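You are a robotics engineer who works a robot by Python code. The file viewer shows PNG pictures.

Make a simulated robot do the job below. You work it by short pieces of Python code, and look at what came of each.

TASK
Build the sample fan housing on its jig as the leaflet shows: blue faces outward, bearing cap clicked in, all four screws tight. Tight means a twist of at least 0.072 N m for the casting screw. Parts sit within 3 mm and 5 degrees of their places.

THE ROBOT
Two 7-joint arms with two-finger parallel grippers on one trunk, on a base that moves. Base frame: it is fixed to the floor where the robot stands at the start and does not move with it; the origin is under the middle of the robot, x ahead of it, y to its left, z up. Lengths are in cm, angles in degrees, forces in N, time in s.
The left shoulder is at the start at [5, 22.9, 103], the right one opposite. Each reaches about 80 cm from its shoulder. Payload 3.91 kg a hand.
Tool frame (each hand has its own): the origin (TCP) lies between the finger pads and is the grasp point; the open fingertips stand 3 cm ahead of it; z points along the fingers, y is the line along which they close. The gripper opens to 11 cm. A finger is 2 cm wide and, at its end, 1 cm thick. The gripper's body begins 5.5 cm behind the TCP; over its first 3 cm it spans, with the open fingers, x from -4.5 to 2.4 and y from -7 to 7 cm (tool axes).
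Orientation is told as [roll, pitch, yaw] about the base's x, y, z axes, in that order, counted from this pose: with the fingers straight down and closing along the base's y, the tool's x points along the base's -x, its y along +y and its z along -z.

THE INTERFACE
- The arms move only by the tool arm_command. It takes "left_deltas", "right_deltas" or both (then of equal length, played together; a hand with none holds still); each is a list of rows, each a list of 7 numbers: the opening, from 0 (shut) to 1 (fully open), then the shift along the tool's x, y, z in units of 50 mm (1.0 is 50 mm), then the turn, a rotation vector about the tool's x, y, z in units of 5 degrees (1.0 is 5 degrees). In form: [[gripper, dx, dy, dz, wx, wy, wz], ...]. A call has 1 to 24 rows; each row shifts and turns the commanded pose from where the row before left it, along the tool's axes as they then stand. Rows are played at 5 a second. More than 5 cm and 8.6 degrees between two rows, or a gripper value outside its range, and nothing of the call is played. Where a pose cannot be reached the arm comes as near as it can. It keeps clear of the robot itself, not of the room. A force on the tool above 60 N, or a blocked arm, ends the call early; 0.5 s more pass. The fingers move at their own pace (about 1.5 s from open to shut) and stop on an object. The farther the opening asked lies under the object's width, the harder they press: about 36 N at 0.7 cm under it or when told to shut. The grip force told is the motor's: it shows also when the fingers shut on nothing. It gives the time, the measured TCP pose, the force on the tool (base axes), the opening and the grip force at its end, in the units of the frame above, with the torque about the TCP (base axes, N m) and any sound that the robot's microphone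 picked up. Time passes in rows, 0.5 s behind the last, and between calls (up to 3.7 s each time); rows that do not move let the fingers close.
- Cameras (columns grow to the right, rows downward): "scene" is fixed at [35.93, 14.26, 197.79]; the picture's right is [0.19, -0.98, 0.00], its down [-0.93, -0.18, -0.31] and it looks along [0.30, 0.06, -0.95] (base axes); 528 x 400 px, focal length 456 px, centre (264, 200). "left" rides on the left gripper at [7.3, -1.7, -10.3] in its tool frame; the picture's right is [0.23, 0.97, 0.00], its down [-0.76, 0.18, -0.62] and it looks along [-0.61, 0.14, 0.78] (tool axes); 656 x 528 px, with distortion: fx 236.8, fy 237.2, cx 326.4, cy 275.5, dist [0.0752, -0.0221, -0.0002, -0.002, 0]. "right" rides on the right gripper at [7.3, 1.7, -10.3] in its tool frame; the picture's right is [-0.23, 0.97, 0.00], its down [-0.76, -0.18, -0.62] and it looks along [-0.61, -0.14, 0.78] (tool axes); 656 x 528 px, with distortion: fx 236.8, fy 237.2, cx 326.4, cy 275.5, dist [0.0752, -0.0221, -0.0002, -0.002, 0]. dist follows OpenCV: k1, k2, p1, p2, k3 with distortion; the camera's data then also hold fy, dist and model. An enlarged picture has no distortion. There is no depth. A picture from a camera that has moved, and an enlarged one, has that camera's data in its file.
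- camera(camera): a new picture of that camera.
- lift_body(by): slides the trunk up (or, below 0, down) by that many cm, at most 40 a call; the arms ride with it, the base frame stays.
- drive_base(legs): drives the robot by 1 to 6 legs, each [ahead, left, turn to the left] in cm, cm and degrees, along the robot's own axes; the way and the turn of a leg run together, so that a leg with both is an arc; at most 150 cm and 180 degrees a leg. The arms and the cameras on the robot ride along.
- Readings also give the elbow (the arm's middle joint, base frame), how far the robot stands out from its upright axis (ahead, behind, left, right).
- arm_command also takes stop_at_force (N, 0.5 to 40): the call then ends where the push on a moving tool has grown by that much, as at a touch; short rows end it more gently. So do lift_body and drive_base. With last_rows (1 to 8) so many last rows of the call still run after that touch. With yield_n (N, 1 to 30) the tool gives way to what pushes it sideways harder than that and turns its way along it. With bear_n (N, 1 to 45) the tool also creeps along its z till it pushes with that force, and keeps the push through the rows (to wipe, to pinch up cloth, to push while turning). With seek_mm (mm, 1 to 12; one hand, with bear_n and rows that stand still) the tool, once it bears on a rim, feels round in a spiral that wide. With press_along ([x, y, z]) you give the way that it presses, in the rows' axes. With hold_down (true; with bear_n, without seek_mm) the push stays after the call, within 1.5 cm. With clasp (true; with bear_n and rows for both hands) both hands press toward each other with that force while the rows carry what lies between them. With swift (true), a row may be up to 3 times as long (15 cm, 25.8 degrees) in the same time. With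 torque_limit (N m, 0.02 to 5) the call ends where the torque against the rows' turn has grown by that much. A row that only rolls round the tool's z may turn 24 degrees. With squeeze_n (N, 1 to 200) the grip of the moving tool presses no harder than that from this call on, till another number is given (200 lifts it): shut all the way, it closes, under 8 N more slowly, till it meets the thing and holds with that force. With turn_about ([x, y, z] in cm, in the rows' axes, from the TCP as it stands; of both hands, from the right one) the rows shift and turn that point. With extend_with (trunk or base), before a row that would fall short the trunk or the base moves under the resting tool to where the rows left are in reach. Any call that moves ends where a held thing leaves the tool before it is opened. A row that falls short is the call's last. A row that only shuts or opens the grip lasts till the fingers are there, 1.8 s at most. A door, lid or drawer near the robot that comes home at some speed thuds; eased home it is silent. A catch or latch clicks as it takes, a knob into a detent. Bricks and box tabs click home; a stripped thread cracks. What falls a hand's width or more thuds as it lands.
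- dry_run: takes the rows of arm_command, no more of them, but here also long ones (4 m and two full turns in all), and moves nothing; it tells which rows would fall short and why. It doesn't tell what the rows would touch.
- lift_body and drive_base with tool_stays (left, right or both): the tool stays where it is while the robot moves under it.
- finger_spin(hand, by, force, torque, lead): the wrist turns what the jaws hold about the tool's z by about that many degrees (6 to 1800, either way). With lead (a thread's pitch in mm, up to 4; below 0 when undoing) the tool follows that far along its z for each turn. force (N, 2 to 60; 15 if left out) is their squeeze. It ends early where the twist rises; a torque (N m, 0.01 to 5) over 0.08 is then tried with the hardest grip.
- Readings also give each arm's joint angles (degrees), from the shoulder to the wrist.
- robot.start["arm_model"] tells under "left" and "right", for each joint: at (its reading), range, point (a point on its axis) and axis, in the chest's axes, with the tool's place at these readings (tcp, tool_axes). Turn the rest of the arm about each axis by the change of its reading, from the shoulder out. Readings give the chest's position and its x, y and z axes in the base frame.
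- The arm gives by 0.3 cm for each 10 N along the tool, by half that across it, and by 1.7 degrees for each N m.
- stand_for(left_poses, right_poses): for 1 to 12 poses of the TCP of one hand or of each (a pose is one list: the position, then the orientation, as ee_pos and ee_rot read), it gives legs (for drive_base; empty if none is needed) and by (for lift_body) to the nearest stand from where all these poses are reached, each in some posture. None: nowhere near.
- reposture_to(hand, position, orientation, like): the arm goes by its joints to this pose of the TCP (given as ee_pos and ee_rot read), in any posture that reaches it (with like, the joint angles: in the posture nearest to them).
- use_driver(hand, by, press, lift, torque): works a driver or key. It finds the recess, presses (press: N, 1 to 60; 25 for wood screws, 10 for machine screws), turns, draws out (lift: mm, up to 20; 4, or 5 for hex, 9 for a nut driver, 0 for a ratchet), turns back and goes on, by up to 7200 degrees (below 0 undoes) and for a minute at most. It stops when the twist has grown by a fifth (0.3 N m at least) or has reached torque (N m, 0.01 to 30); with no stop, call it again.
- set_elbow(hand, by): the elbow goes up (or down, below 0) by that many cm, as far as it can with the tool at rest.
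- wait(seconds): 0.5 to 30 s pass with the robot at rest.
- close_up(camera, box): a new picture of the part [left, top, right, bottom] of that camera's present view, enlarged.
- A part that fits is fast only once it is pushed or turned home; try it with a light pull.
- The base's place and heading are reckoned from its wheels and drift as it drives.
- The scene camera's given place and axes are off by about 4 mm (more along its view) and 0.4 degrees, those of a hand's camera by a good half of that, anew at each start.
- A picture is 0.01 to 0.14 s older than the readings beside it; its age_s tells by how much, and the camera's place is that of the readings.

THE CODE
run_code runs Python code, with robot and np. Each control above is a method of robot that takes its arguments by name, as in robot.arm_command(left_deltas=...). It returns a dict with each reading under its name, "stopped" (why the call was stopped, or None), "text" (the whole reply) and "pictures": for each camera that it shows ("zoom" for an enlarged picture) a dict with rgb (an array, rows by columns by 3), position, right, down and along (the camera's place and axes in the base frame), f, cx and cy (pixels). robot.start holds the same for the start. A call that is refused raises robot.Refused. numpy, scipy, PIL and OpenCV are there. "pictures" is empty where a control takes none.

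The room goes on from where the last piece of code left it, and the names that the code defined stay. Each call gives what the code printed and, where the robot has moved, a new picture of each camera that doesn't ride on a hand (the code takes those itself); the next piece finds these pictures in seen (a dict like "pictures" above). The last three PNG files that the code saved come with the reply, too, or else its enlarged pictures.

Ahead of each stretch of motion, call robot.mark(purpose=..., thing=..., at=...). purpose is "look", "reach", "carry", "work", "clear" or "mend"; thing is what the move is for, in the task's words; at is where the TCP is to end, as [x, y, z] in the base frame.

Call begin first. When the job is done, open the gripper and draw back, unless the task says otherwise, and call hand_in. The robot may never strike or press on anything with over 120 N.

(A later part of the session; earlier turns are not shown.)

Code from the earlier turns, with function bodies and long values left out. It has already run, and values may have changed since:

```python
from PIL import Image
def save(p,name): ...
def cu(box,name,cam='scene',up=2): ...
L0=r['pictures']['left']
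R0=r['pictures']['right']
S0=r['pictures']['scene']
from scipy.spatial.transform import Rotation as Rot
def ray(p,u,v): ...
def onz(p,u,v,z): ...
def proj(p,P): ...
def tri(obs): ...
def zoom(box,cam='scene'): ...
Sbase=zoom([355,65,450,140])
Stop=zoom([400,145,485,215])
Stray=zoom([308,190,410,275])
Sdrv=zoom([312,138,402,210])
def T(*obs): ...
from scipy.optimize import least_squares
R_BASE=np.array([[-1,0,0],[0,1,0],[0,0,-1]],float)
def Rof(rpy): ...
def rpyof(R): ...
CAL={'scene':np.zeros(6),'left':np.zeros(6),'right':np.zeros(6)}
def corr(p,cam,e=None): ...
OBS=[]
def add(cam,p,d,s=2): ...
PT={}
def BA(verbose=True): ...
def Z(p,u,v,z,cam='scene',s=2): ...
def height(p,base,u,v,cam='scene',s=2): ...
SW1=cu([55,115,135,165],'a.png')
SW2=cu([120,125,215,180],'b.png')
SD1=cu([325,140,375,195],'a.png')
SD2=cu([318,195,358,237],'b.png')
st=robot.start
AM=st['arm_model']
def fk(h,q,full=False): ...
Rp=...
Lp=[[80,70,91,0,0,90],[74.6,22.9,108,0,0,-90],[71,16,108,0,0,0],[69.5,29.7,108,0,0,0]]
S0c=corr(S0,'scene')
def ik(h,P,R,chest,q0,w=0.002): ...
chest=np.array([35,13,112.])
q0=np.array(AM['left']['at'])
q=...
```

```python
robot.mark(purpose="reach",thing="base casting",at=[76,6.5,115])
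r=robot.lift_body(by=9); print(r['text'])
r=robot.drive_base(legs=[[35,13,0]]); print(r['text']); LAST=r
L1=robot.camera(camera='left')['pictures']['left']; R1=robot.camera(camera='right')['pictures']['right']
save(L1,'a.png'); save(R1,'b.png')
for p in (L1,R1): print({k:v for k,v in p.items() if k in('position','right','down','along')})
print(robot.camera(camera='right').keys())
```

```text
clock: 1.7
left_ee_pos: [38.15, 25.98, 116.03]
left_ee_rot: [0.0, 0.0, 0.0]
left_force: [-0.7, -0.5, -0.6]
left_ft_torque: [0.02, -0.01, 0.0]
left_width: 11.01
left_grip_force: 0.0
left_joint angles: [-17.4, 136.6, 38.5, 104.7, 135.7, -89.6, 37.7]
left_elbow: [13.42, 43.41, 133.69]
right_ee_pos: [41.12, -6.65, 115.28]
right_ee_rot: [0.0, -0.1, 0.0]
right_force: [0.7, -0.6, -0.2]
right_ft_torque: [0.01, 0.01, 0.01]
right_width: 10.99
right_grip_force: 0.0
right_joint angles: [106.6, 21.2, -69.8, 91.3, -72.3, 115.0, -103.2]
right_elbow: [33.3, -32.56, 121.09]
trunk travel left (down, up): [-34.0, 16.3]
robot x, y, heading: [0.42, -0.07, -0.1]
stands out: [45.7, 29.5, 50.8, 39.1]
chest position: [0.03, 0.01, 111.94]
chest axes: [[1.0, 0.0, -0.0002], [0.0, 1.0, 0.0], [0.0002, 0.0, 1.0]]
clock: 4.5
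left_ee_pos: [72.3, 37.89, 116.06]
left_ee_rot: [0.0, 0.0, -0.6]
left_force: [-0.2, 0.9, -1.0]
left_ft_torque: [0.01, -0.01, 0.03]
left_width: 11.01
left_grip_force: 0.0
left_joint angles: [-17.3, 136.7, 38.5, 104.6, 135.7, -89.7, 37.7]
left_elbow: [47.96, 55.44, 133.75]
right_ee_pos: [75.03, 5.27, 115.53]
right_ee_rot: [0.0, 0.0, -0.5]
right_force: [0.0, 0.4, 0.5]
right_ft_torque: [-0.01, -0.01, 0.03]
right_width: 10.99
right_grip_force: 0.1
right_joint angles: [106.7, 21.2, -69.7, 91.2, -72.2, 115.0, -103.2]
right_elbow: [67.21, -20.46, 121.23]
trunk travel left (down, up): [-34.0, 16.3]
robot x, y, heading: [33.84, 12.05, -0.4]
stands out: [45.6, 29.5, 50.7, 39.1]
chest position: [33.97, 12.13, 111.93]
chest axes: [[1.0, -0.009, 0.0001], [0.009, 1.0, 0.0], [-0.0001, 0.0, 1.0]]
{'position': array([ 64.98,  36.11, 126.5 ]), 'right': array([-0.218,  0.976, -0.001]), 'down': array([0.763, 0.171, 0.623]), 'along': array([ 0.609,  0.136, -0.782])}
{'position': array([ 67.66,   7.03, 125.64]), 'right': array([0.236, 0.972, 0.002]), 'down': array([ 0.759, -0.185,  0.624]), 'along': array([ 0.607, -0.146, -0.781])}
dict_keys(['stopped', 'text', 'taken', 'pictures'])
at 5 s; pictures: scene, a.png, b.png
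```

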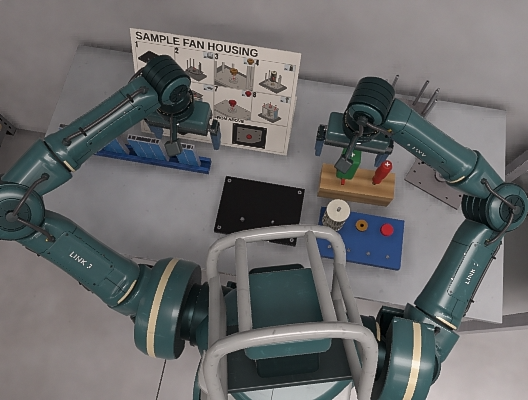

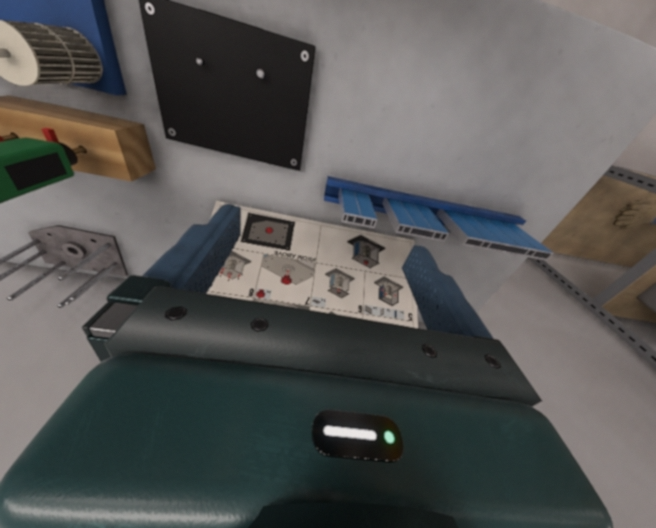

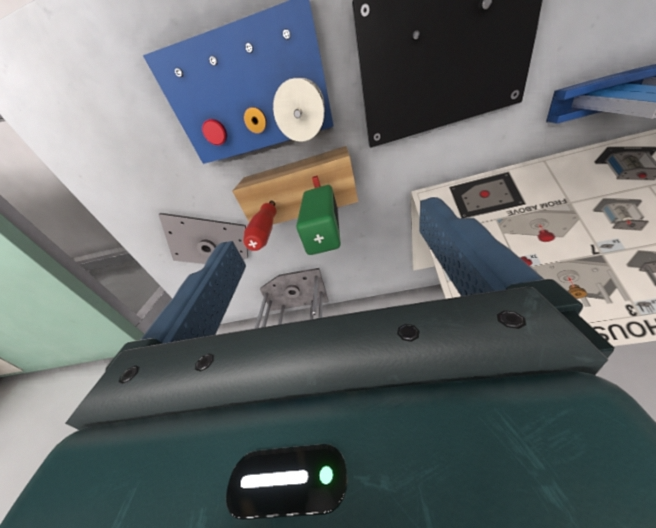

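```python
from PIL import ImageDraw
AX0={h:np.round(fk(h,np.zeros(7),True)[3]) for h in AM}
def fk2(h,q):
    s=1 if h=='left' else -1
    pts=np.array([[5,s*22.9,0]]*3+[[7,s*22.9,-31]]+[[5,s*22.9,-61]]*3,float); R=np.eye(3); t=np.zeros(3)
    for i in range(7):
        Ri=Rot.from_rotvec(AX0[h][i]*np.radians(q[i])).as_matrix(); t=t+R@(pts[i]-Ri@pts[i]); R=R@Ri
    return R@np.array([5,s*22.9,-80])+t, R@R_BASE
def orth(A): U,_,Vt=np.linalg.svd(A); return U@Vt
CP={'left':np.array([7.3,-1.7,-10.3]),'right':np.array([7.3,1.7,-10.3])}
def axes(p): return orth(np.array([p['right'],p['down'],p['along']],float).T)
CA={}
for h,ps in [('left',[(st,L0),(LAST,L1)]),('right',[(st,R0),(LAST,R1)])]:
    CA[h]=orth(sum(Rof(r[h+'_ee_rot']).T@axes(p) for r,p in ps))
    for r,p in ps:
        C=orth(np.array(r['chest axes']).T); P,R=fk2(h,r[h+'_joint angles'])
        print(h,np.array(r[h+'_ee_pos']),C@P+r['chest position'],p['position']-Rof(r[h+'_ee_rot'])@CP[h],rpyof(C@R))
print(CA); print(robot.camera(camera='right')['taken'])
VIEWS=[]  # dict(cam,P,R,epoch)
CH=[]
def pose_est(h,r,p=None):
    C=orth(np.array(r['chest axes']).T); P,R=fk2(h,r[h+'_joint angles'])
    Rs=[Rof(r[h+'_ee_rot'])]; 
    if p is not None: Rs.append(axes(p)@CA[h].T)
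    Rm=orth(sum(Rs)); Ps=[np.array(r[h+'_ee_pos'])]
    if p is not None: Ps.append(p['position']-Rm@CP[h])
    return np.mean(Ps,0),Rm
def newview(h,r,p,epoch=1):
    P,R=pose_est(h,r,p); VIEWS.append(dict(cam=h,P=P,R=R,epoch=epoch,e=np.zeros(6),r=r)); return len(VIEWS)-1
VIEWS.append(dict(cam='scene',epoch=0,e=np.zeros(6)))
vL0=newview('left',st,L0,0); vR0=newview('right',st,R0,0); vL1=newview('left',LAST,L1); vR1=newview('right',LAST,R1)
SE2=np.zeros(3); SPOS=np.array(S0['position']); SAX=axes(S0)
def campose(v,cal=None,se2=None,e=None):
    V=VIEWS[v]; c=V['cam']; cal=CAL[c] if cal is None else cal; se2=SE2 if se2 is None else se2; e=V['e'] if e is None else e
    if c=='scene': o,A=SPOS,SAX
    else:
        R=Rot.from_rotvec(np.radians(e[3:])).as_matrix()@V['R']; o=V['P']+e[:3]+R@CP[c]; A=R@CA[c]
    o=o+A@cal[:3]; A=A@Rot.from_rotvec(np.radians(cal[3:])).as_matrix()
    if V['epoch']==0:
        Q=Rot.from_euler('z',se2[2],degrees=True).as_matrix(); c0=np.array([34,12,0]); o=Q@(o-c0)+c0+[se2[0],se2[1],0]; A=Q@A
    return o,A
def cp(p,v):
    o,A=campose(v); q=dict(p); q['position']=o; q['right'],q['down'],q['along']=A.T; return q
OB=[(n,{'scene':0,'left':vL0,'right':vR0}[c],(u-p['cx'])/p['f'],(v-p['cy'])/p['f'],0.8/p['f']) for n,c,p,u,v in OBS]
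FULL={'scene':S0,'left':L0,'right':R0}
TILES={}
def montage(v,items,name='a.png',cols=4,half=None,T=300,gain=None):
    cam=VIEWS[v]['cam']; tiles=[]; H,W=FULL[cam]['rgb'].shape[:2]
    im=Image.new('RGB',(cols*T,((len(items)-1)//cols+1)*T))
    for i,it in enumerate(items):
        n,P=(it,PT[it]) if isinstance(it,str) else it[:2]
        size=(it[2] if not isinstance(it,str) and len(it)>2 else (half or 1.5))
        q=cp(FULL[cam],v); u,w=proj(q,P); dep=(np.array(P)-q['position'])@q['along']
        if not(0<u<W and 0<w<H): tiles.append(None); continue
        hb=max(H/12,1.35*size*q['f']/dep); 
        u=np.clip(u,hb*W/H,W-hb*W/H); w=np.clip(w,hb,H-hb)
        z=zoom([float(u-hb*W/H),float(w-hb),float(u+hb*W/H),float(w+hb)],cam); q=cp(z,v); c=proj(q,P); hh=size*z['f']/dep
        t=Image.fromarray(z['rgb']).transform((T,T),Image.EXTENT,(c[0]-hh,c[1]-hh,c[0]+hh,c[1]+hh),Image.BICUBIC)
        if gain: t=Image.fromarray((255*(np.array(t)/255.)**gain).astype(np.uint8))
        d=ImageDraw.Draw(t); d.text((3,3),n,fill=(255,255,0)); d.rectangle((0,0,T-1,T-1),outline=(255,255,255))
        for a in (-1,1): d.line((T/2+a*4,T/2,T/2+a*10,T/2),fill=(0,255,0)); d.line((T/2,T/2+a*4,T/2,T/2+a*10),fill=(0,255,0))
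        im.paste(t,((i%cols)*T,(i//cols)*T)); tiles.append((n,v,z,c,hh))
    im.save(name); TILES[name]=(tiles,cols,T)
def tile_xy(name,U,V):
    tiles,cols,T=TILES[name]; n,v,z,c,hh=tiles[int(V//T)*cols+int(U//T)]
    u=c[0]-hh+2*hh*(U%T)/T; w=c[1]-hh+2*hh*(V%T)/T
    return v,(u-z['cx'])/z['f'],(w-z['cy'])/z['f'],max(0.6,1.5*2*hh/T)/z['f']
def markobs(name,d):
    for n,(U,V) in d.items(): OB.append((n,)+tile_xy(name,U,V))
def addobs(v,p,d,s=2):
    for n,(u,w) in d.items(): OB.append((n,v,(u/s-p['cx'])/p['f'],(w/s-p['cy'])/p['f'],0.8/p['f']))
addobs(0,Sbase,dict(bLF=(323,361),bBL=(477,115),bBR=(797,175),bRF=(889,373),bhB=(317,617),bhS=(617,656),bboss=(491,531)))
addobs(0,Stray,dict(bush=(555,332))); addobs(0,SD2,dict(shaft=(556,249))); addobs(0,SD1,dict(edrv=(564,211))); addobs(0,Sdrv,dict(mdrv=(866,293)))
addobs(0,Stop,dict(h4=(269,434),h5=(208,300),h6=(261,210)))
PT.update({k:np.array(v,float) for k,v in dict(bLF=(102.7,-3.75,92.83),bBL=(110.35,-6.75,92.83),bBR=(110.1,-14.7,92.83),bRF=(104.97,-17.38,92.8),bhB=(102.5,-6.5,80.9),bhS=(102.83,-14.48,80.9),bboss=(105.34,-10.6,81.9),bush=(70.56,-4.03,83.4),shaft=(70.73,3.39,93.4),edrv=(81.2,3.1,102),mdrv=(81.2,-5.4,99.9)).items()})
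for n,uv in dict(h4=(269,434),h5=(208,300),h6=(261,210)).items(): PT[n]=Z(Stop,*uv,80.9)
montage(vR1,['jFR','jBR','jBL','pinS','s1','s2','s3','s4','bush',('cap',PT['cap'],2.5),'shaft','edrv','mdrv','h1',('bboss',PT['bboss'],2.8),'bhB'],'a.png')
montage(vL1,['jFR','jBR','jBL','jFL','pinS','pinB','bLF','bBL','bBR',('bboss',PT['bboss'],2.8),'bhB','bhS'],'b.png')
```

```text
left [ 38.03  25.92 107.08] [ 38.091  26.015 106.986] [ 38.21  25.98 107.08] [0.021 0.037 0.006]
left [ 72.3   37.89 116.06] [ 72.264  37.826 116.08 ] [ 72.297  37.733 116.2  ] [ 0.077 -0.016 -0.5  ]
right [ 41.11  -6.52 106.33] [ 41.144  -6.612 106.295] [ 40.988  -6.52  106.493] [-0.007  0.043 -0.02 ]
right [ 75.03   5.27 115.53] [ 75.037   5.195 115.374] [ 74.945   5.266 115.34 ] [ 0.089 -0.027 -0.49 ]
{'left': array([[ 0.227, -0.762, -0.607],
       [ 0.974,  0.178,  0.142],
       [-0.   , -0.623,  0.782]]), 'right': array([[-0.227, -0.762, -0.607],
       [ 0.974, -0.178, -0.141],
       [-0.001, -0.623,  0.782]])}
at 5 s; pictures: a.png, b.png
```

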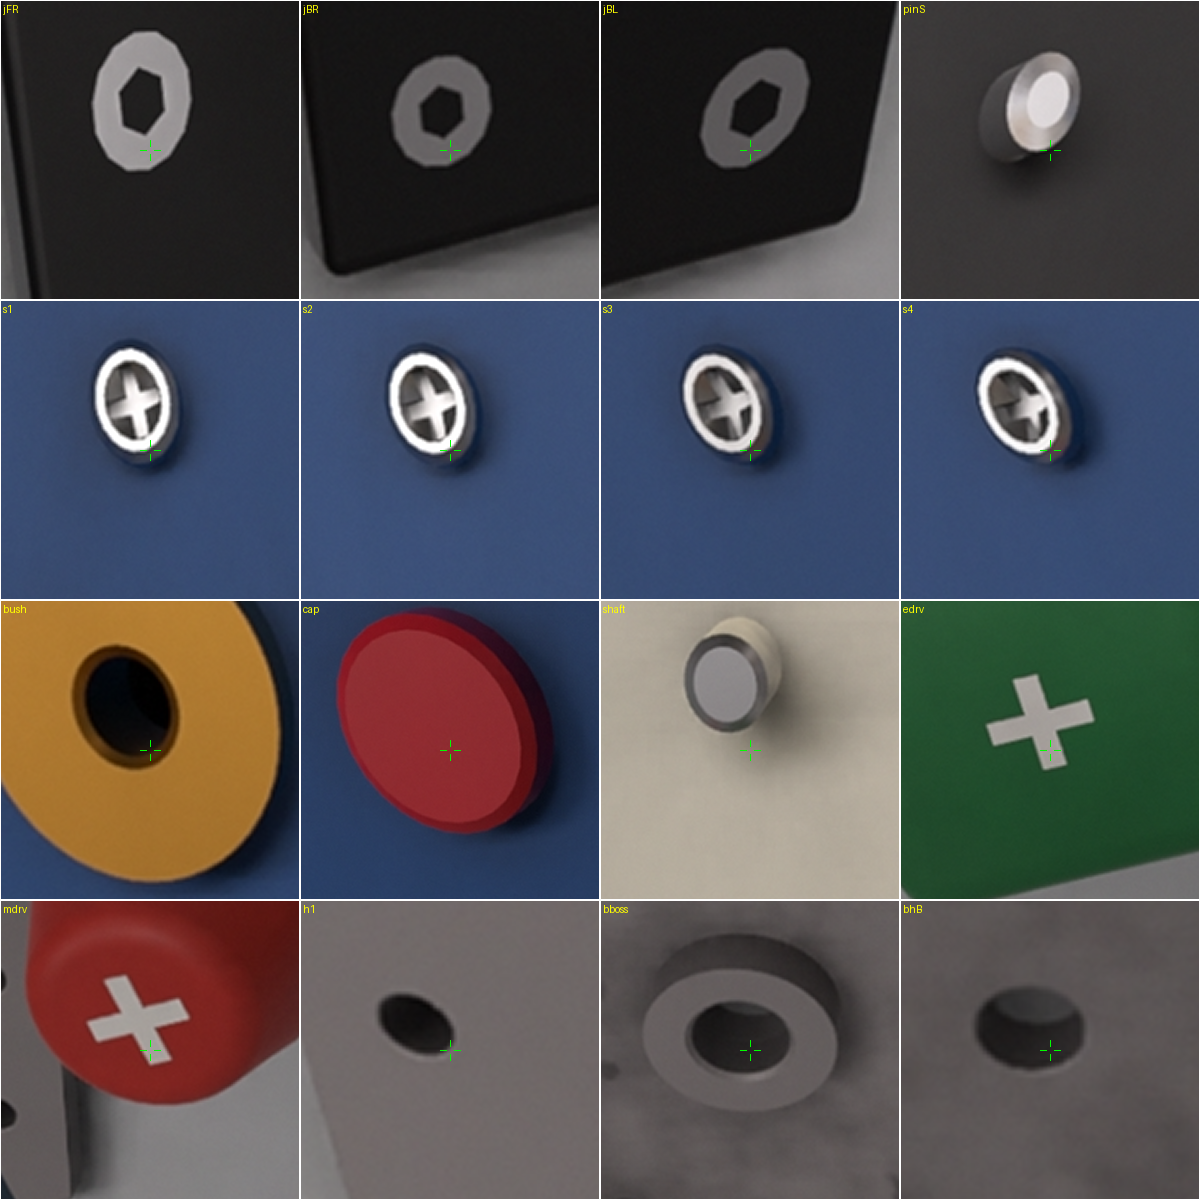

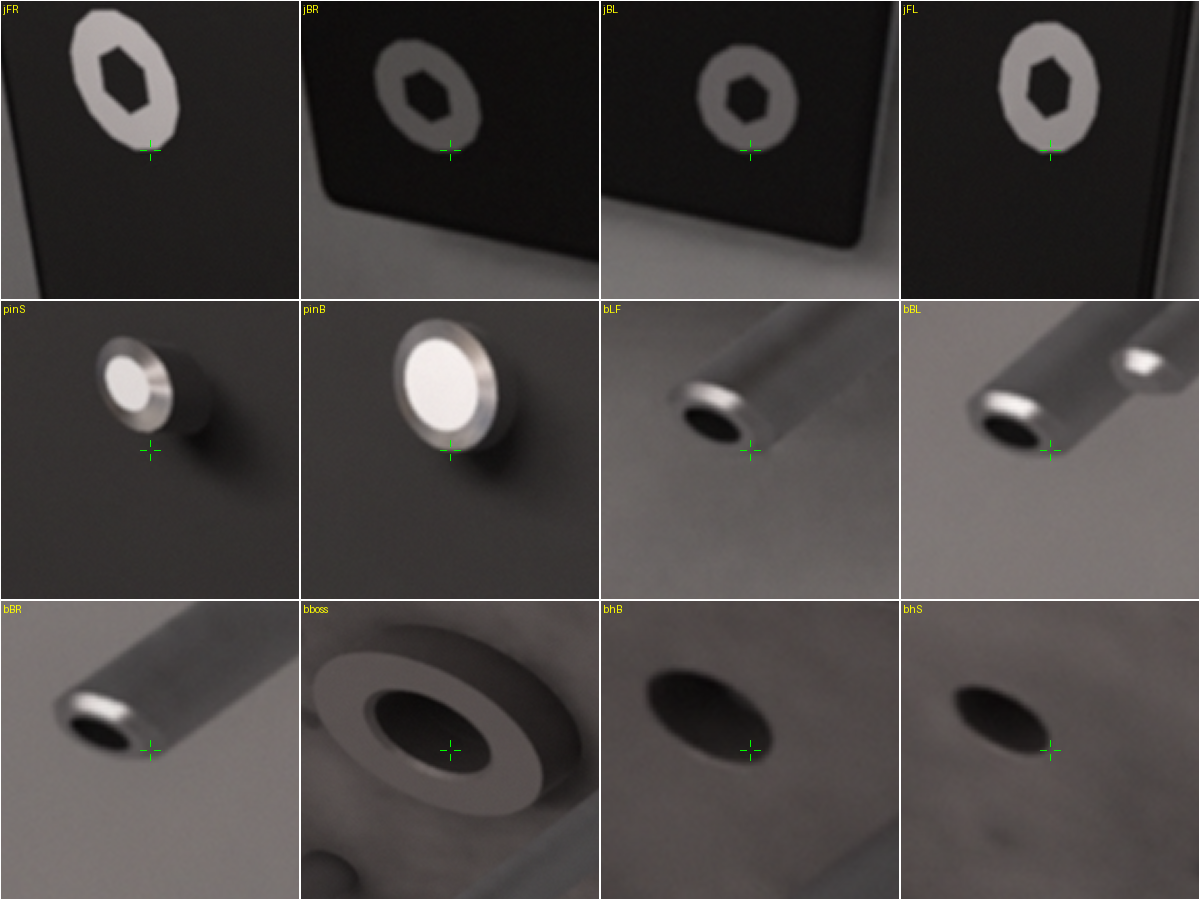

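```python
markobs('a.png',dict(jFR=(142,101),jBR=(441.5,111.5),jBL=(755,108.5),pinS=(1047.5,99),s1=(133,400),s2=(427,403),s3=(722,403),s4=(1018,406),bush=(125,707),cap=(433,727),shaft=(725,684),edrv=(1040.5,722),mdrv=(138,1020.5),h1=(416,1025),bboss=(740,1040),bhB=(1029.5,1028)))
markobs('b.png',dict(jFR=(124.5,80.5),jBR=(427.5,95.5),jBL=(747.5,99),jFL=(1049,88),pinS=(127.5,384),pinB=(441.5,385),bLF=(712.5,425),bBL=(1011,432),bBR=(100,734),bboss=(428,734),bhB=(709,717),bhS=(1001,720)))
def pose_est(h,r,p=None):
    C=orth(np.array(r['chest axes']).T); P,R=fk2(h,r[h+'_joint angles'])
    Rs=[Rof(r[h+'_ee_rot'])]*2+[C@R]
    if p is not None: Rs+=[axes(p)@CA[h].T]*2
    Rm=orth(sum(Rs)); Ps=[np.array(r[h+'_ee_pos'])]+[C@P+r['chest position']]*2
    if p is not None: Ps.append(p['position']-Rm@CP[h])
    return np.mean(Ps,0),Rm
for v,p in [(vL0,L0),(vR0,R0),(vL1,L1),(vR1,R1)]:
    VIEWS[v]['P'],VIEWS[v]['R']=pose_est(VIEWS[v]['cam'],VIEWS[v]['r'],p)
SAMEZ=[['jFL','jFR','jBL','jBR'],['pinB','pinS'],['s1','s2','s3','s4'],['tFL','tFR','tBR','tBL'],['tFLb','tFRb','tpc1b'],['h1','h2','h3','h4','h5','h6','tpc1','tpc2','bhB','bhS'],['bLF','bBL','bBR','bRF']]
EXTRA=[]  # functions(E,P,ve)->residuals
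def BA(show=None):
    global SE2
    names=sorted({o[0] for o in OB}); idx={n:i for i,n in enumerate(names)}; cams=['scene','left','right']; nv=len(VIEWS)
    x0=np.concatenate([CAL[c] for c in cams]+[SE2]+[V['e'] for V in VIEWS]+[PT[n] for n in names]); P0=np.array([PT[n] for n in names])
    sig=np.array([.3,.3,.6,.3,.3,.3]+[.17,.17,.35,.17,.17,.17]*2+[1,1,1]+[.04,.04,.04,.03,.03,.03]*nv); k=len(sig)
    oi=np.array([idx[o[0]] for o in OB]); ov=np.array([o[1] for o in OB]); oxy=np.array([o[2:4] for o in OB]); osg=np.array([o[4] for o in OB])
    def f(x,raw=False):
        E={c:x[6*i:6*i+6] for i,c in enumerate(cams)}; P=x[k:].reshape(-1,3); ve=x[21:k].reshape(-1,6)
        ps=[campose(v,E[VIEWS[v]['cam']],x[18:21],ve[v]) for v in range(nv)]
        O=np.array([p[0] for p in ps])[ov]; A=np.array([p[1] for p in ps])[ov]
        d=np.einsum('ni,nij->nj',P[oi]-O,A); e=(d[:,:2]/d[:,2:]-oxy)/osg[:,None]
        if raw: return e
        res=[x[:k]/sig,e.ravel(),(P-P0).ravel()/20]
        for g in SAMEZ:
            z=np.array([P[idx[n]][2] for n in g if n in idx])
            if len(z): res.append((z-z.mean())/0.015)
        for ex in EXTRA: res.append(ex(E,lambda n:P[idx[n]],ve))
        return np.concatenate(res)
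    s=least_squares(f,x0,loss='soft_l1',f_scale=2.0,x_scale='jac',max_nfev=40); x=s.x
    for i,c in enumerate(cams): CAL[c]=x[6*i:6*i+6]
    SE2=x[18:21]
    for v in range(nv): VIEWS[v]['e']=x[21+6*v:27+6*v]
    for n in names: PT[n]=x[k:].reshape(-1,3)[idx[n]]
    sd=np.sqrt(np.diag(np.linalg.inv(s.jac.T@s.jac)))
    print('cost',round(s.cost,1),'n',len(OB),CAL,SE2,'sd',sd[6:18])
    e=f(x,True); print('outliers',[(o[0],o[1],ee.round(1)) for o,ee in zip(OB,e) if np.abs(ee).max()>3])
    for n in (names if show is None else show): print(n,PT[n],sd[k+3*idx[n]:k+3*idx[n]+3].round(2))
BA()
FR0=cu([190,170,480,320],'a.png','right'); FL0=cu([180,180,470,320],'b.png','left')
```

```text
cost 18.0 n 94 {'scene': array([-0.129, -0.12 , -0.62 ,  0.259, -0.373,  0.048]), 'left': array([-0.039, -0.022, -0.453, -0.077, -0.209, -0.146]), 'right': array([ 0.022, -0.033,  0.661, -0.167, -0.004,  0.049])} [-0.683 -0.137 -0.001] sd [0.137 0.127 0.299 0.083 0.098 0.102 0.137 0.123 0.301 0.09  0.095 0.1  ]
outliers []
bBL [110.453  -6.996  92.546] [0.31 0.22 0.33]
bBR [110.223 -15.027  92.548] [0.32 0.25 0.33]
bLF [102.712  -3.955  92.542] [0.28 0.2  0.33]
bRF [104.981 -17.695  92.545] [0.3  0.25 0.33]
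bboss [105.402 -10.88   81.519] [0.3  0.23 0.37]
bhB [102.518  -6.768  80.514] [0.28 0.21 0.36]
bhS [102.883 -14.813  80.516] [0.29 0.24 0.36]
bush [70.275 -4.238 83.159] [0.22 0.19 0.39]
cap [ 70.329 -10.766  83.416] [0.22 0.21 0.35]
edrv [ 80.882   2.998 101.961] [0.32 0.17 0.54]
h1 [ 84.375 -29.843  80.513] [0.25 0.29 0.36]
h2 [ 83.021 -26.259  80.515] [0.25 0.28 0.36]
h3 [ 89.214 -31.815  80.515] [0.27 0.3  0.36]
h4 [ 86.052 -18.801  80.514] [0.25 0.25 0.36]
h5 [ 89.249 -17.053  80.514] [0.26 0.24 0.36]
h6 [ 91.858 -18.111  80.514] [0.27 0.25 0.36]
jBL [76.611 32.71  81.343] [0.22 0.14 0.35]
jBR [76.821 13.21  81.343] [0.22 0.14 0.35]
jFL [63.139 32.57  81.347] [0.21 0.14 0.35]
jFR [63.359 13.058 81.342] [0.21 0.14 0.35]
mdrv [81.146 -5.682 99.337] [0.24 0.19 0.33]
pinB [66.321 26.857 82.473] [0.21 0.13 0.35]
pinS [67.011 18.829 82.479] [0.21 0.13 0.35]
s1 [63.162  3.214 82.68 ] [0.21 0.16 0.34]
s2 [63.215 -1.82  82.679] [0.22 0.18 0.34]
s3 [63.271 -6.845 82.682] [0.22 0.19 0.34]
s4 [ 63.324 -11.87   82.681] [0.22 0.21 0.34]
shaft [70.173  3.305 94.059] [0.21 0.16 0.34]
tBL [73.64   6.833 82.286] [0.22 0.16 0.35]
tBR [ 73.906 -15.263  82.286] [0.23 0.23 0.35]
tFL [60.619  6.716 82.287] [0.22 0.16 0.35]
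tFLb [60.672  6.682 79.688] [0.22 0.16 0.36]
tFR [ 60.905 -15.405  82.286] [0.23 0.23 0.35]
tFRb [ 60.93  -15.4    79.687] [0.23 0.23 0.36]
tboss [ 89.098 -24.432  81.45 ] [0.27 0.27 0.37]
tpc1 [ 80.418 -29.487  80.513] [0.25 0.29 0.36]
tpc1b [ 80.464 -29.571  79.685] [0.25 0.29 0.36]
tpc2 [ 90.57  -33.63   80.511] [0.28 0.31 0.36]
at 5 s; pictures: a.png, b.png
```

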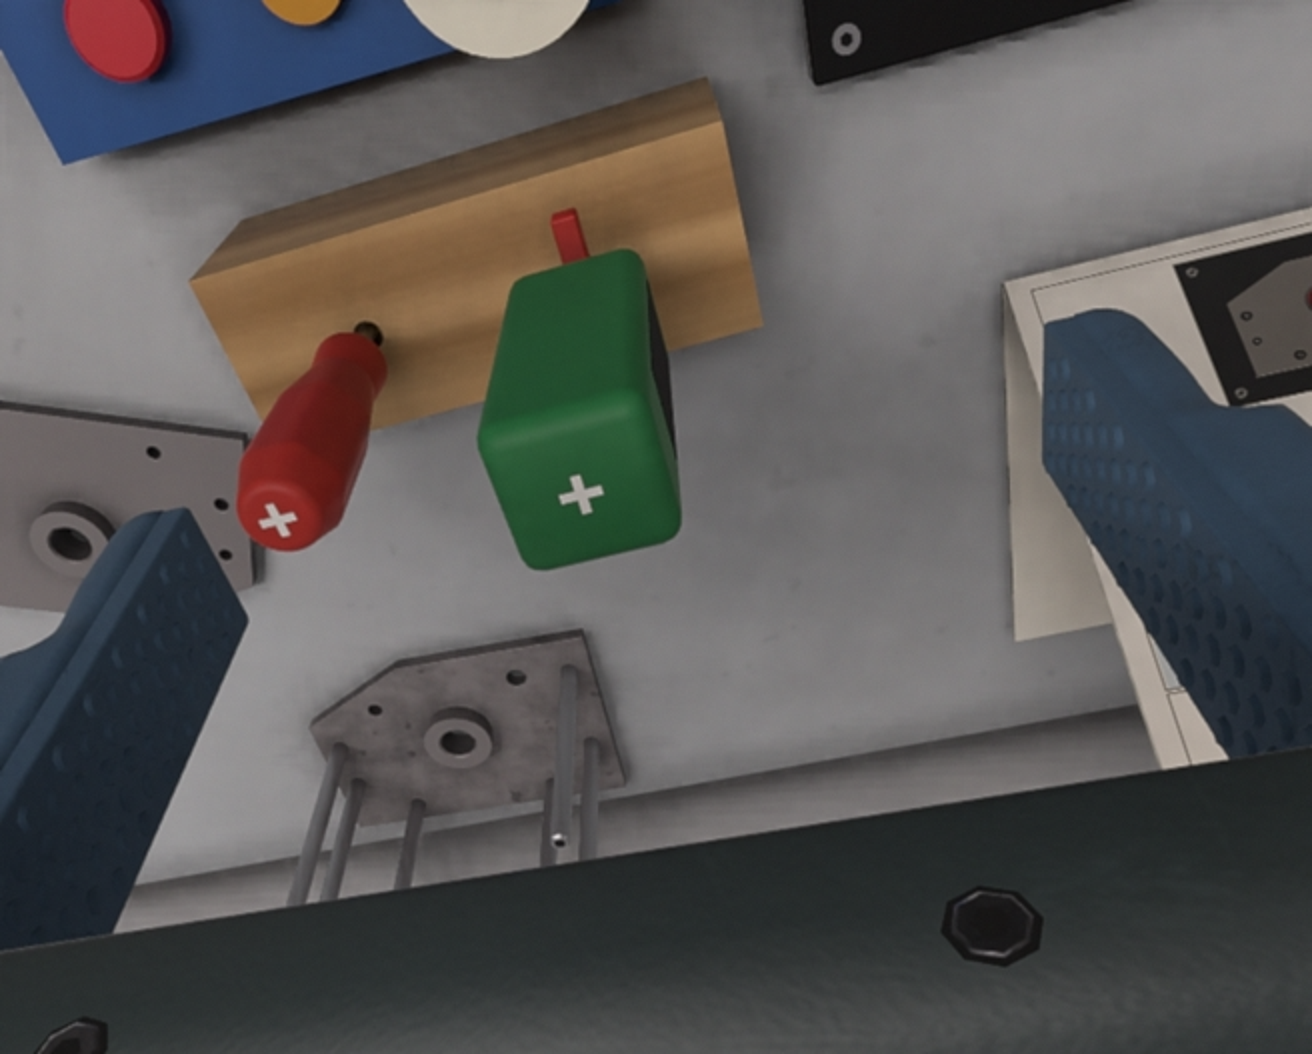

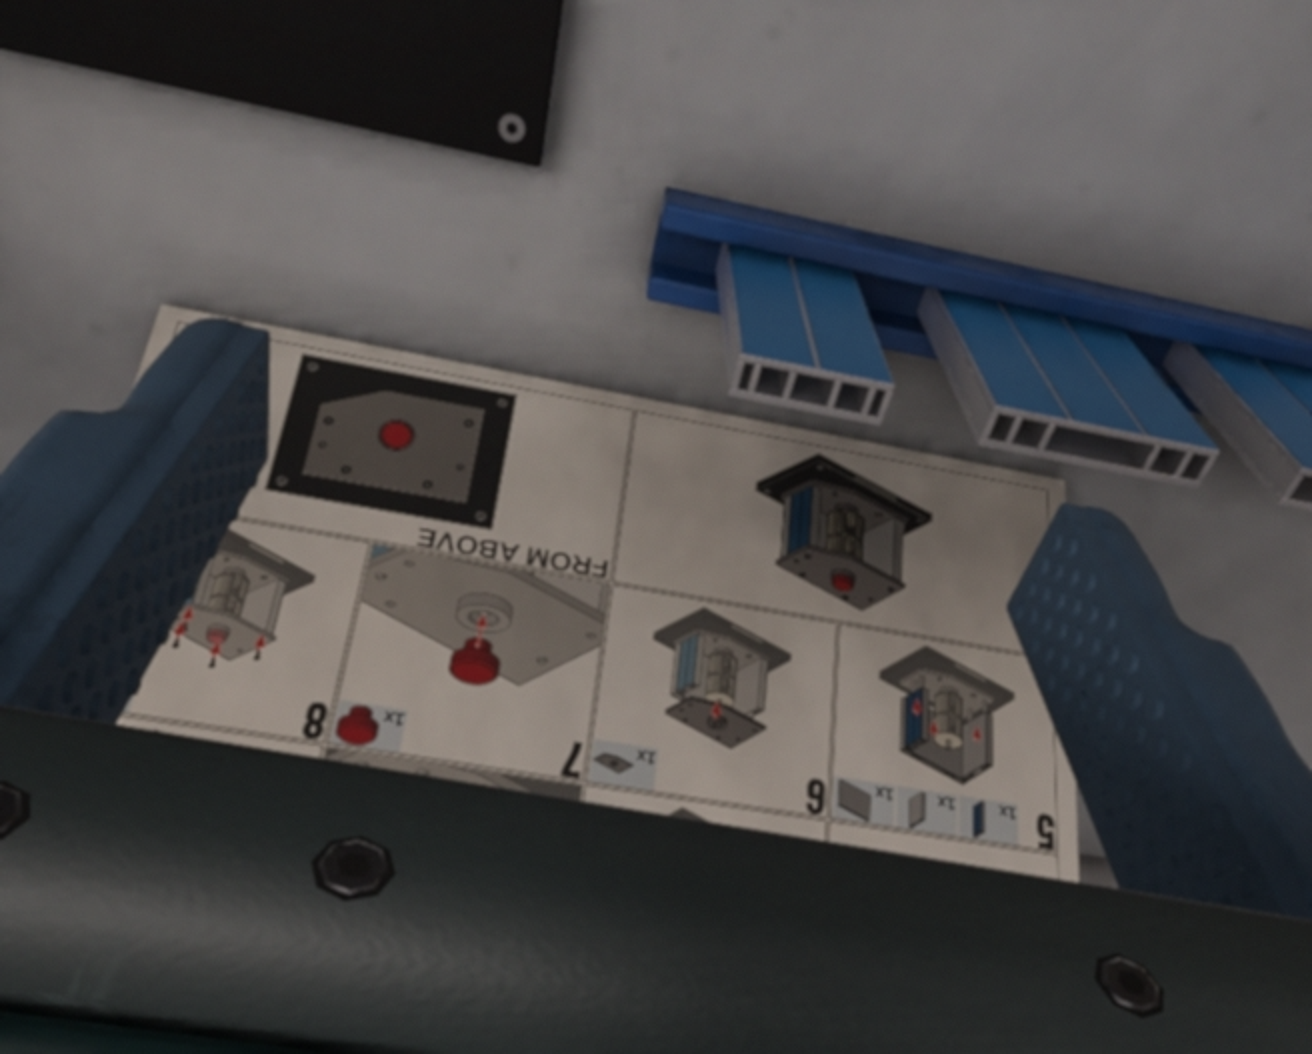

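```python
def vpose(v):
    V=VIEWS[v]; return V['P']+V['e'][:3], Rot.from_rotvec(np.radians(V['e'][3:])).as_matrix()@V['R']
def t2w(v,p): P,R=vpose(v); return P+R@np.array(p,float)
def w2t(v,p): P,R=vpose(v); return R.T@(np.array(p,float)-P)
def tool_hit(v,p,u,w,ax,val):
    o,d=ray(cp(p,v),u,w); P,R=vpose(v); o=R.T@(o-P); d=R.T@d; return o+d*(val-o[ax])/d[ax]
for uv in [(128,374),(204,362),(408,332),(511,319)]: print(tool_hit(vR1,R1,*uv,0,2.3))
for uv in [(175,313),(260,325),(429,351),(493,361)]: print(tool_hit(vL1,L1,*uv,0,2.3))
for uv,y in [((188,508),-5.5),((248,621),-5.5),((1044,324),5.5),((1043,463),5.5)]: print(tool_hit(vR1,FR0,uv[0]/2,uv[1]/2,1,y))
for uv,y in [((269,331),-5.5),((267,458),-5.5),((1063,504),5.5),((1007,607),5.5)]: print(tool_hit(vL1,FL0,uv[0]/2,uv[1]/2,1,y))
HP=[(1,-5.5,3),(-1,-5.5,3),(1,5.5,3),(-1,5.5,3),(2.3,-4.5,-6.1),(2.3,-2.4,-6.1),(2.3,2.4,-6.1),(2.3,4.5,-6.1)]
montage(vR1,[(str(p),t2w(vR1,p),0.8) for p in HP],'a.png')
montage(vL1,[(str(p),t2w(vL1,p),0.8) for p in HP],'b.png',gain=0.6)
LW=cu([320,165,560,275],'c.png','left')
```

```text
[ 2.3   -4.636 -6.378]
[ 2.3   -2.561 -6.385]
[ 2.3    2.427 -6.389]
[ 2.3    4.468 -6.392]
[ 2.3   -4.476 -6.478]
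[ 2.3   -2.409 -6.492]
[ 2.3    2.492 -6.5  ]
[ 2.3    4.55  -6.481]
[ 0.998 -5.5    2.762]
[-0.853 -5.5    2.712]
[0.837 5.5   3.068]
[-1.067  5.5    3.051]
[ 0.835 -5.5    3.   ]
[-1.06  -5.5    2.971]
[0.965 5.5   2.651]
[-0.902  5.5    2.666]
at 5 s; pictures: a.png, b.png, c.png
```

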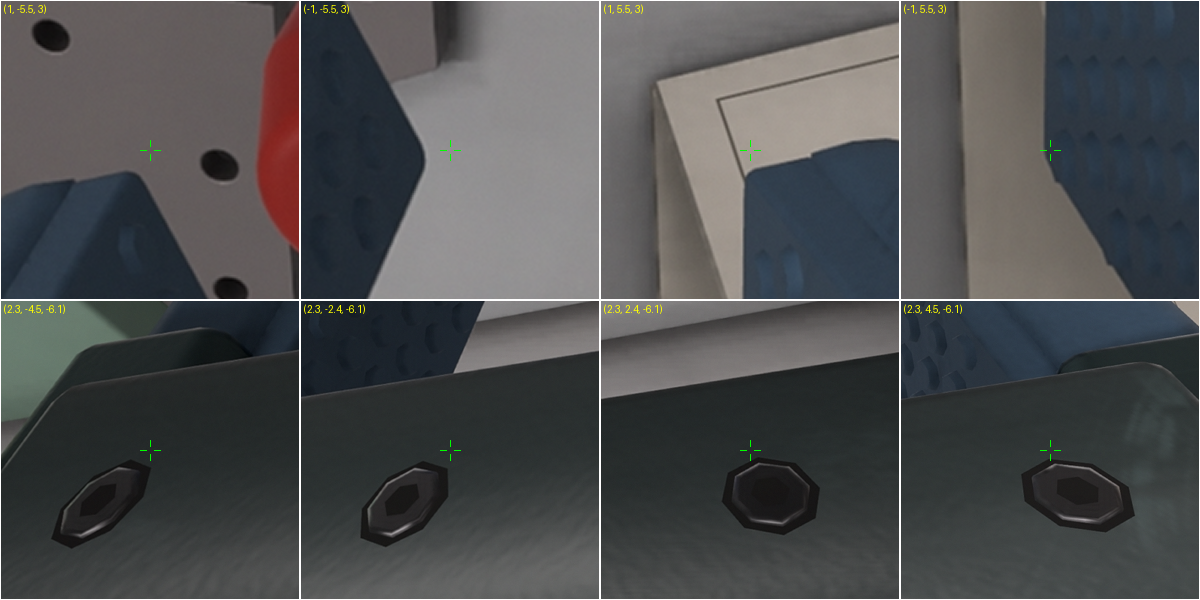

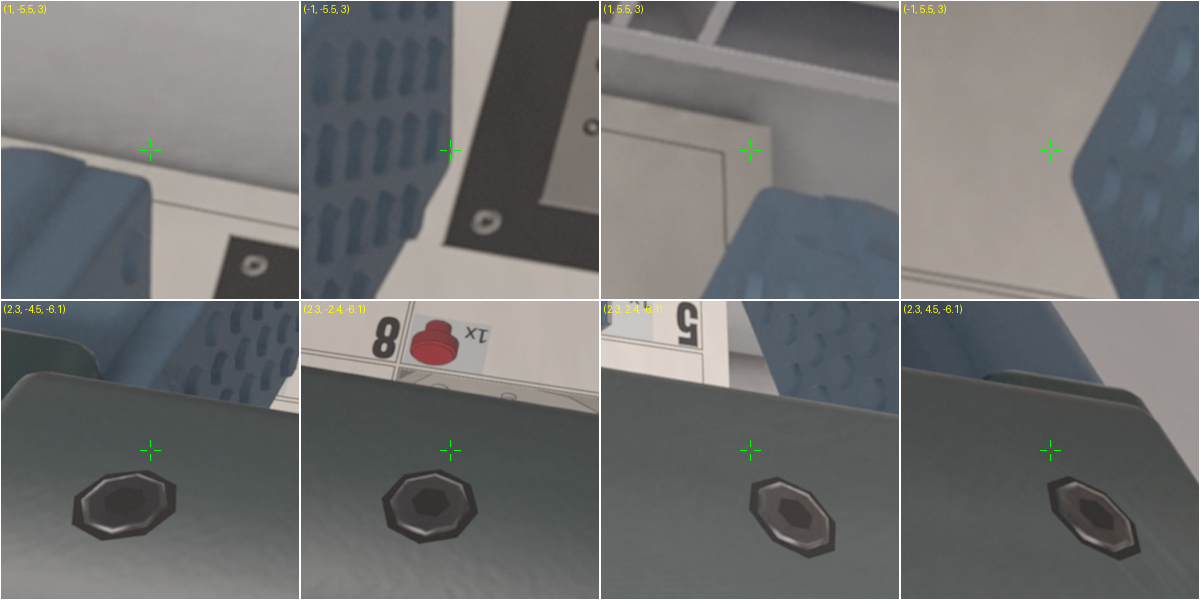

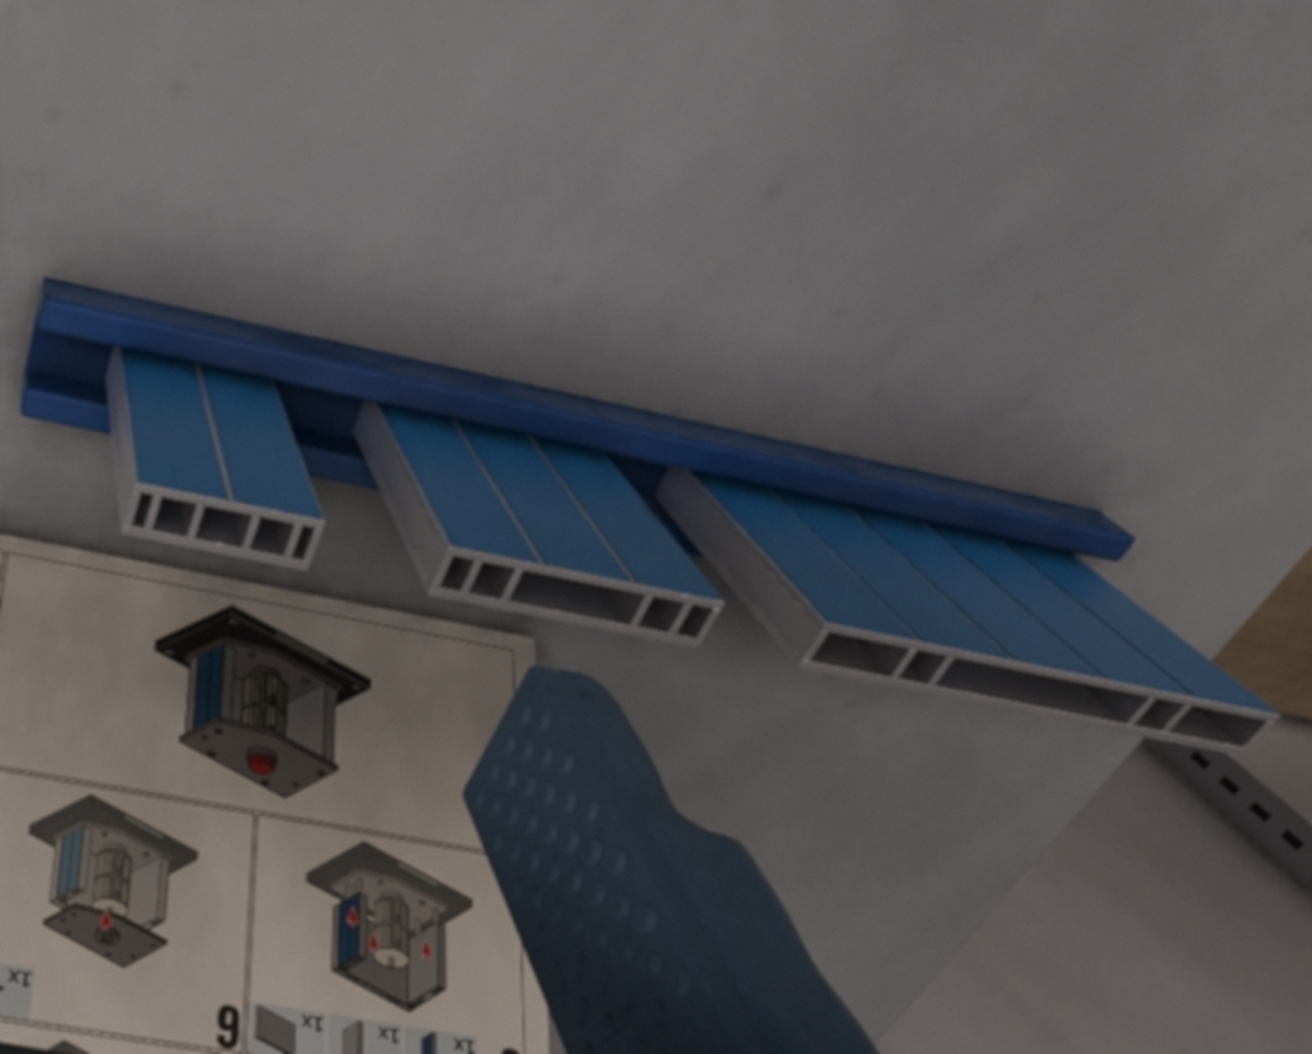

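```python
HOB={'right':[tile_xy('a.png',*uv)[1:3] for uv in [(136,169),(429,160),(745,171),(1044,160),(101,503),(404,503),(770,496),(1078,495)]],
     'left':[tile_xy('b.png',*uv)[1:3] for uv in [(152,180),(452,165),(765,184),(1068,176),(124,505),(430,506),(794,517),(1094,517)]]}
PT['g1']=np.array([0.97,5.55,2.95]); PT['g2']=np.array([2.3,4.53,-6.43]); PT['g3']=np.array([0,2.47,0.])
XN=['g1','g2','g3']
def handres(E,P,ve):
    a,yt,zt=P('g1'); xs,y1,zs=P('g2'); y2=P('g3')[1]
    X=np.array([(a,-yt,zt),(-a,-yt,zt),(a,yt,zt),(-a,yt,zt),(xs,-y1,zs),(xs,-y2,zs),(xs,y2,zs),(xs,y1,zs)]); res=[[(a-1)/.05,(yt-5.5)/.1,(zt-3)/.06,(xs-2.35)/.08]]
    for h in HOB:
        o=CP[h]+CA[h]@E[h][:3]; A=CA[h]@Rot.from_rotvec(np.radians(E[h][3:])).as_matrix(); d=(X-o)@A
        res.append(((d[:,:2]/d[:,2:]-np.array(HOB[h]))/np.array([.001]*4+[.002]*4)[:,None]).ravel())
    return np.concatenate(res)
EXTRA=[handres]
def BA(show=None):
    global SE2
    names=sorted({o[0] for o in OB}|set(XN)); idx={n:i for i,n in enumerate(names)}; cams=['scene','left','right']; nv=len(VIEWS)
    x0=np.concatenate([CAL[c] for c in cams]+[SE2]+[V['e'] for V in VIEWS]+[PT[n] for n in names]); P0=np.array([PT[n] for n in names])
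    sig=np.array([.3,.3,.6,.3,.3,.3]+[.17,.17,.45,.17,.17,.17]*2+[1,1,1]+[.04,.04,.04,.03,.03,.03]*nv); k=len(sig)
    oi=np.array([idx[o[0]] for o in OB]); ov=np.array([o[1] for o in OB]); oxy=np.array([o[2:4] for o in OB]); osg=np.array([o[4] for o in OB]); cache={}
    def cpose(v,c,s,e):
        key=(v,c.tobytes(),s.tobytes() if VIEWS[v]['epoch']==0 else 0,e.tobytes())
        if key not in cache: cache[key]=campose(v,c,s,e)
        return cache[key]
    def f(x,raw=False):
        E={c:x[6*i:6*i+6] for i,c in enumerate(cams)}; P=x[k:].reshape(-1,3); ve=x[21:k].reshape(-1,6)
        ps=[cpose(v,E[VIEWS[v]['cam']],x[18:21],ve[v]) for v in range(nv)]
        O=np.array([p[0] for p in ps])[ov]; A=np.array([p[1] for p in ps])[ov]
        d=np.einsum('ni,nij->nj',P[oi]-O,A); e=(d[:,:2]/d[:,2:]-oxy)/osg[:,None]
        if raw: return e
        res=[x[:k]/sig,e.ravel(),(P-P0).ravel()/20]
        for g in SAMEZ:
            z=np.array([P[idx[n]][2] for n in g if n in idx])
            if len(z): res.append((z-z.mean())/0.015)
        for ex in EXTRA: res.append(ex(E,lambda n:P[idx[n]],ve))
        return np.concatenate(res)
    s=least_squares(f,x0,loss='soft_l1',f_scale=2.0,x_scale='jac',max_nfev=30,ftol=1e-5); x=s.x
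    for i,c in enumerate(cams): CAL[c]=x[6*i:6*i+6]
    SE2=x[18:21]
    for v in range(nv): VIEWS[v]['e']=x[21+6*v:27+6*v]
    for n in names: PT[n]=x[k:].reshape(-1,3)[idx[n]]
    sd=np.sqrt(np.diag(np.linalg.inv(s.jac.T@s.jac)))
    print('cost',round(s.cost,1),'n',len(OB),CAL,SE2,'sd',sd[6:18])
    e=f(x,True); print('outliers',[(o[0],o[1],ee.round(1)) for o,ee in zip(OB,e) if np.abs(ee).max()>3])
    for n in (names if show is None else show): print(n,PT[n],sd[k+3*idx[n]:k+3*idx[n]+3].round(2))
addobs(0,SW1,dict(wLa=(229,235),wLb=(624,302))); addobs(0,SW2,dict(wMa=(152,236),wMb=(371,272),wSa=(645,320),wSb=(767,339)))
addobs(vL1,LW,dict(wLa=(1160,714),wLb=(924,666),wMa=(664,614),wMb=(491,581),wSa=(272,537),wSb=(174,518)))
for n,y in dict(wLa=74,wLb=66,wMa=57.6,wMb=52.4,wSa=45.9,wSb=43).items(): PT[n]=np.array([79.6,y,92.])
SAMEZ.append(['wLa','wLb','wMa','wMb','wSa','wSb'])
BA(); print(handres(CAL,lambda n:PT[n],None).round(1))
```

```text
cost 24.3 n 106 {'scene': array([-0.158,  0.029, -0.349,  0.232, -0.384, -0.06 ]), 'left': array([-0.101, -0.159, -0.482, -0.115, -0.166, -0.228]), 'right': array([ 0.076, -0.101,  0.618, -0.183,  0.033, -0.033])} [-0.519 -0.136 -0.01 ] sd [0.015 0.046 0.188 0.07  0.05  0.043 0.013 0.046 0.176 0.072 0.049 0.04 ]
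outliers []
bBL [110.223  -6.816  92.673] [0.18 0.09 0.22]
bBR [110.008 -14.813  92.675] [0.18 0.11 0.22]
bLF [102.509  -3.797  92.668] [0.17 0.08 0.22]
bRF [104.807 -17.475  92.672] [0.18 0.12 0.22]
bboss [105.211 -10.695  81.69 ] [0.18 0.1  0.25]
bhB [102.336  -6.609  80.683] [0.17 0.09 0.24]
bhS [102.711 -14.618  80.685] [0.17 0.11 0.24]
bush [70.23  -4.143 83.294] [0.1  0.08 0.28]
cap [ 70.294 -10.645  83.555] [0.1  0.09 0.23]
edrv [ 80.808   3.083 101.977] [0.25 0.08 0.47]
g1 [0.969 5.544 2.983] [0.01 0.07 0.06]
g2 [ 2.309  4.582 -6.353] [0.04 0.06 0.12]
g3 [0.    2.513 0.   ] [20.    0.03 20.  ]
h1 [ 84.312 -29.621  80.681] [0.13 0.14 0.24]
h2 [ 82.956 -26.052  80.683] [0.13 0.13 0.24]
h3 [ 89.134 -31.577  80.683] [0.15 0.15 0.24]
h4 [ 85.96  -18.619  80.682] [0.14 0.12 0.24]
h5 [ 89.141 -16.871  80.682] [0.15 0.11 0.24]
h6 [ 91.741 -17.921  80.682] [0.15 0.12 0.24]
jBL [76.48  32.658 81.487] [0.11 0.04 0.23]
jBR [76.721 13.243 81.488] [0.11 0.04 0.23]
jFL [63.068 32.497 81.489] [0.1  0.04 0.22]
jFR [63.317 13.073 81.486] [0.1  0.04 0.22]
mdrv [81.057 -5.553 99.419] [0.13 0.09 0.24]
pinB [66.244 26.814 82.611] [0.1  0.04 0.22]
pinS [66.943 18.824 82.618] [0.1  0.04 0.22]
s1 [63.134  3.269 82.82 ] [0.09 0.05 0.22]
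s2 [63.194 -1.744 82.819] [0.09 0.06 0.22]
s3 [63.258 -6.75  82.822] [0.1  0.07 0.22]
s4 [ 63.319 -11.755  82.822] [0.1  0.08 0.22]
shaft [70.115  3.377 94.166] [0.1  0.05 0.24]
tBL [73.56   6.891 82.427] [0.12 0.07 0.23]
tBR [ 73.868 -15.122  82.427] [0.12 0.1  0.23]
tFL [60.593  6.753 82.428] [0.1  0.06 0.23]
tFLb [60.645  6.718 79.843] [0.1  0.06 0.24]
tFR [ 60.917 -15.279  82.427] [0.1  0.1  0.23]
tFRb [ 60.942 -15.273  79.84 ] [0.1  0.1  0.24]
tboss [ 89.003 -24.221  81.618] [0.15 0.13 0.25]
tpc1 [ 80.37  -29.271  80.681] [0.13 0.14 0.24]
tpc1b [ 80.424 -29.366  79.84 ] [0.13 0.14 0.24]
tpc2 [ 90.488 -33.384  80.68 ] [0.15 0.15 0.24]
wLa [79.213 74.015 92.316] [0.14 0.16 0.26]
wLb [79.283 65.974 92.317] [0.14 0.14 0.26]
wMa [79.395 57.62  92.317] [0.14 0.11 0.26]
wMb [79.491 52.38  92.316] [0.14 0.1  0.26]
wSa [79.537 45.892 92.317] [0.14 0.08 0.26]
wSb [79.599 43.054 92.316] [0.14 0.07 0.26]
[-0.6  0.4 -0.3 -0.5 -0.2  0.3  0.1 -0.1  0.2  0.   0.4 -0.1 -0.1  0.2
 -0.   0.2  0.1 -0.3 -0.3 -0.1  0.2 -0.5  0.1  0.9 -0.5  0.1  0.1 -0.7
 -0.  -0.1 -0.   0.1 -0.3 -0.1  0.3  0.2]
at 5 s; pictures: none, as the robot has not moved
```

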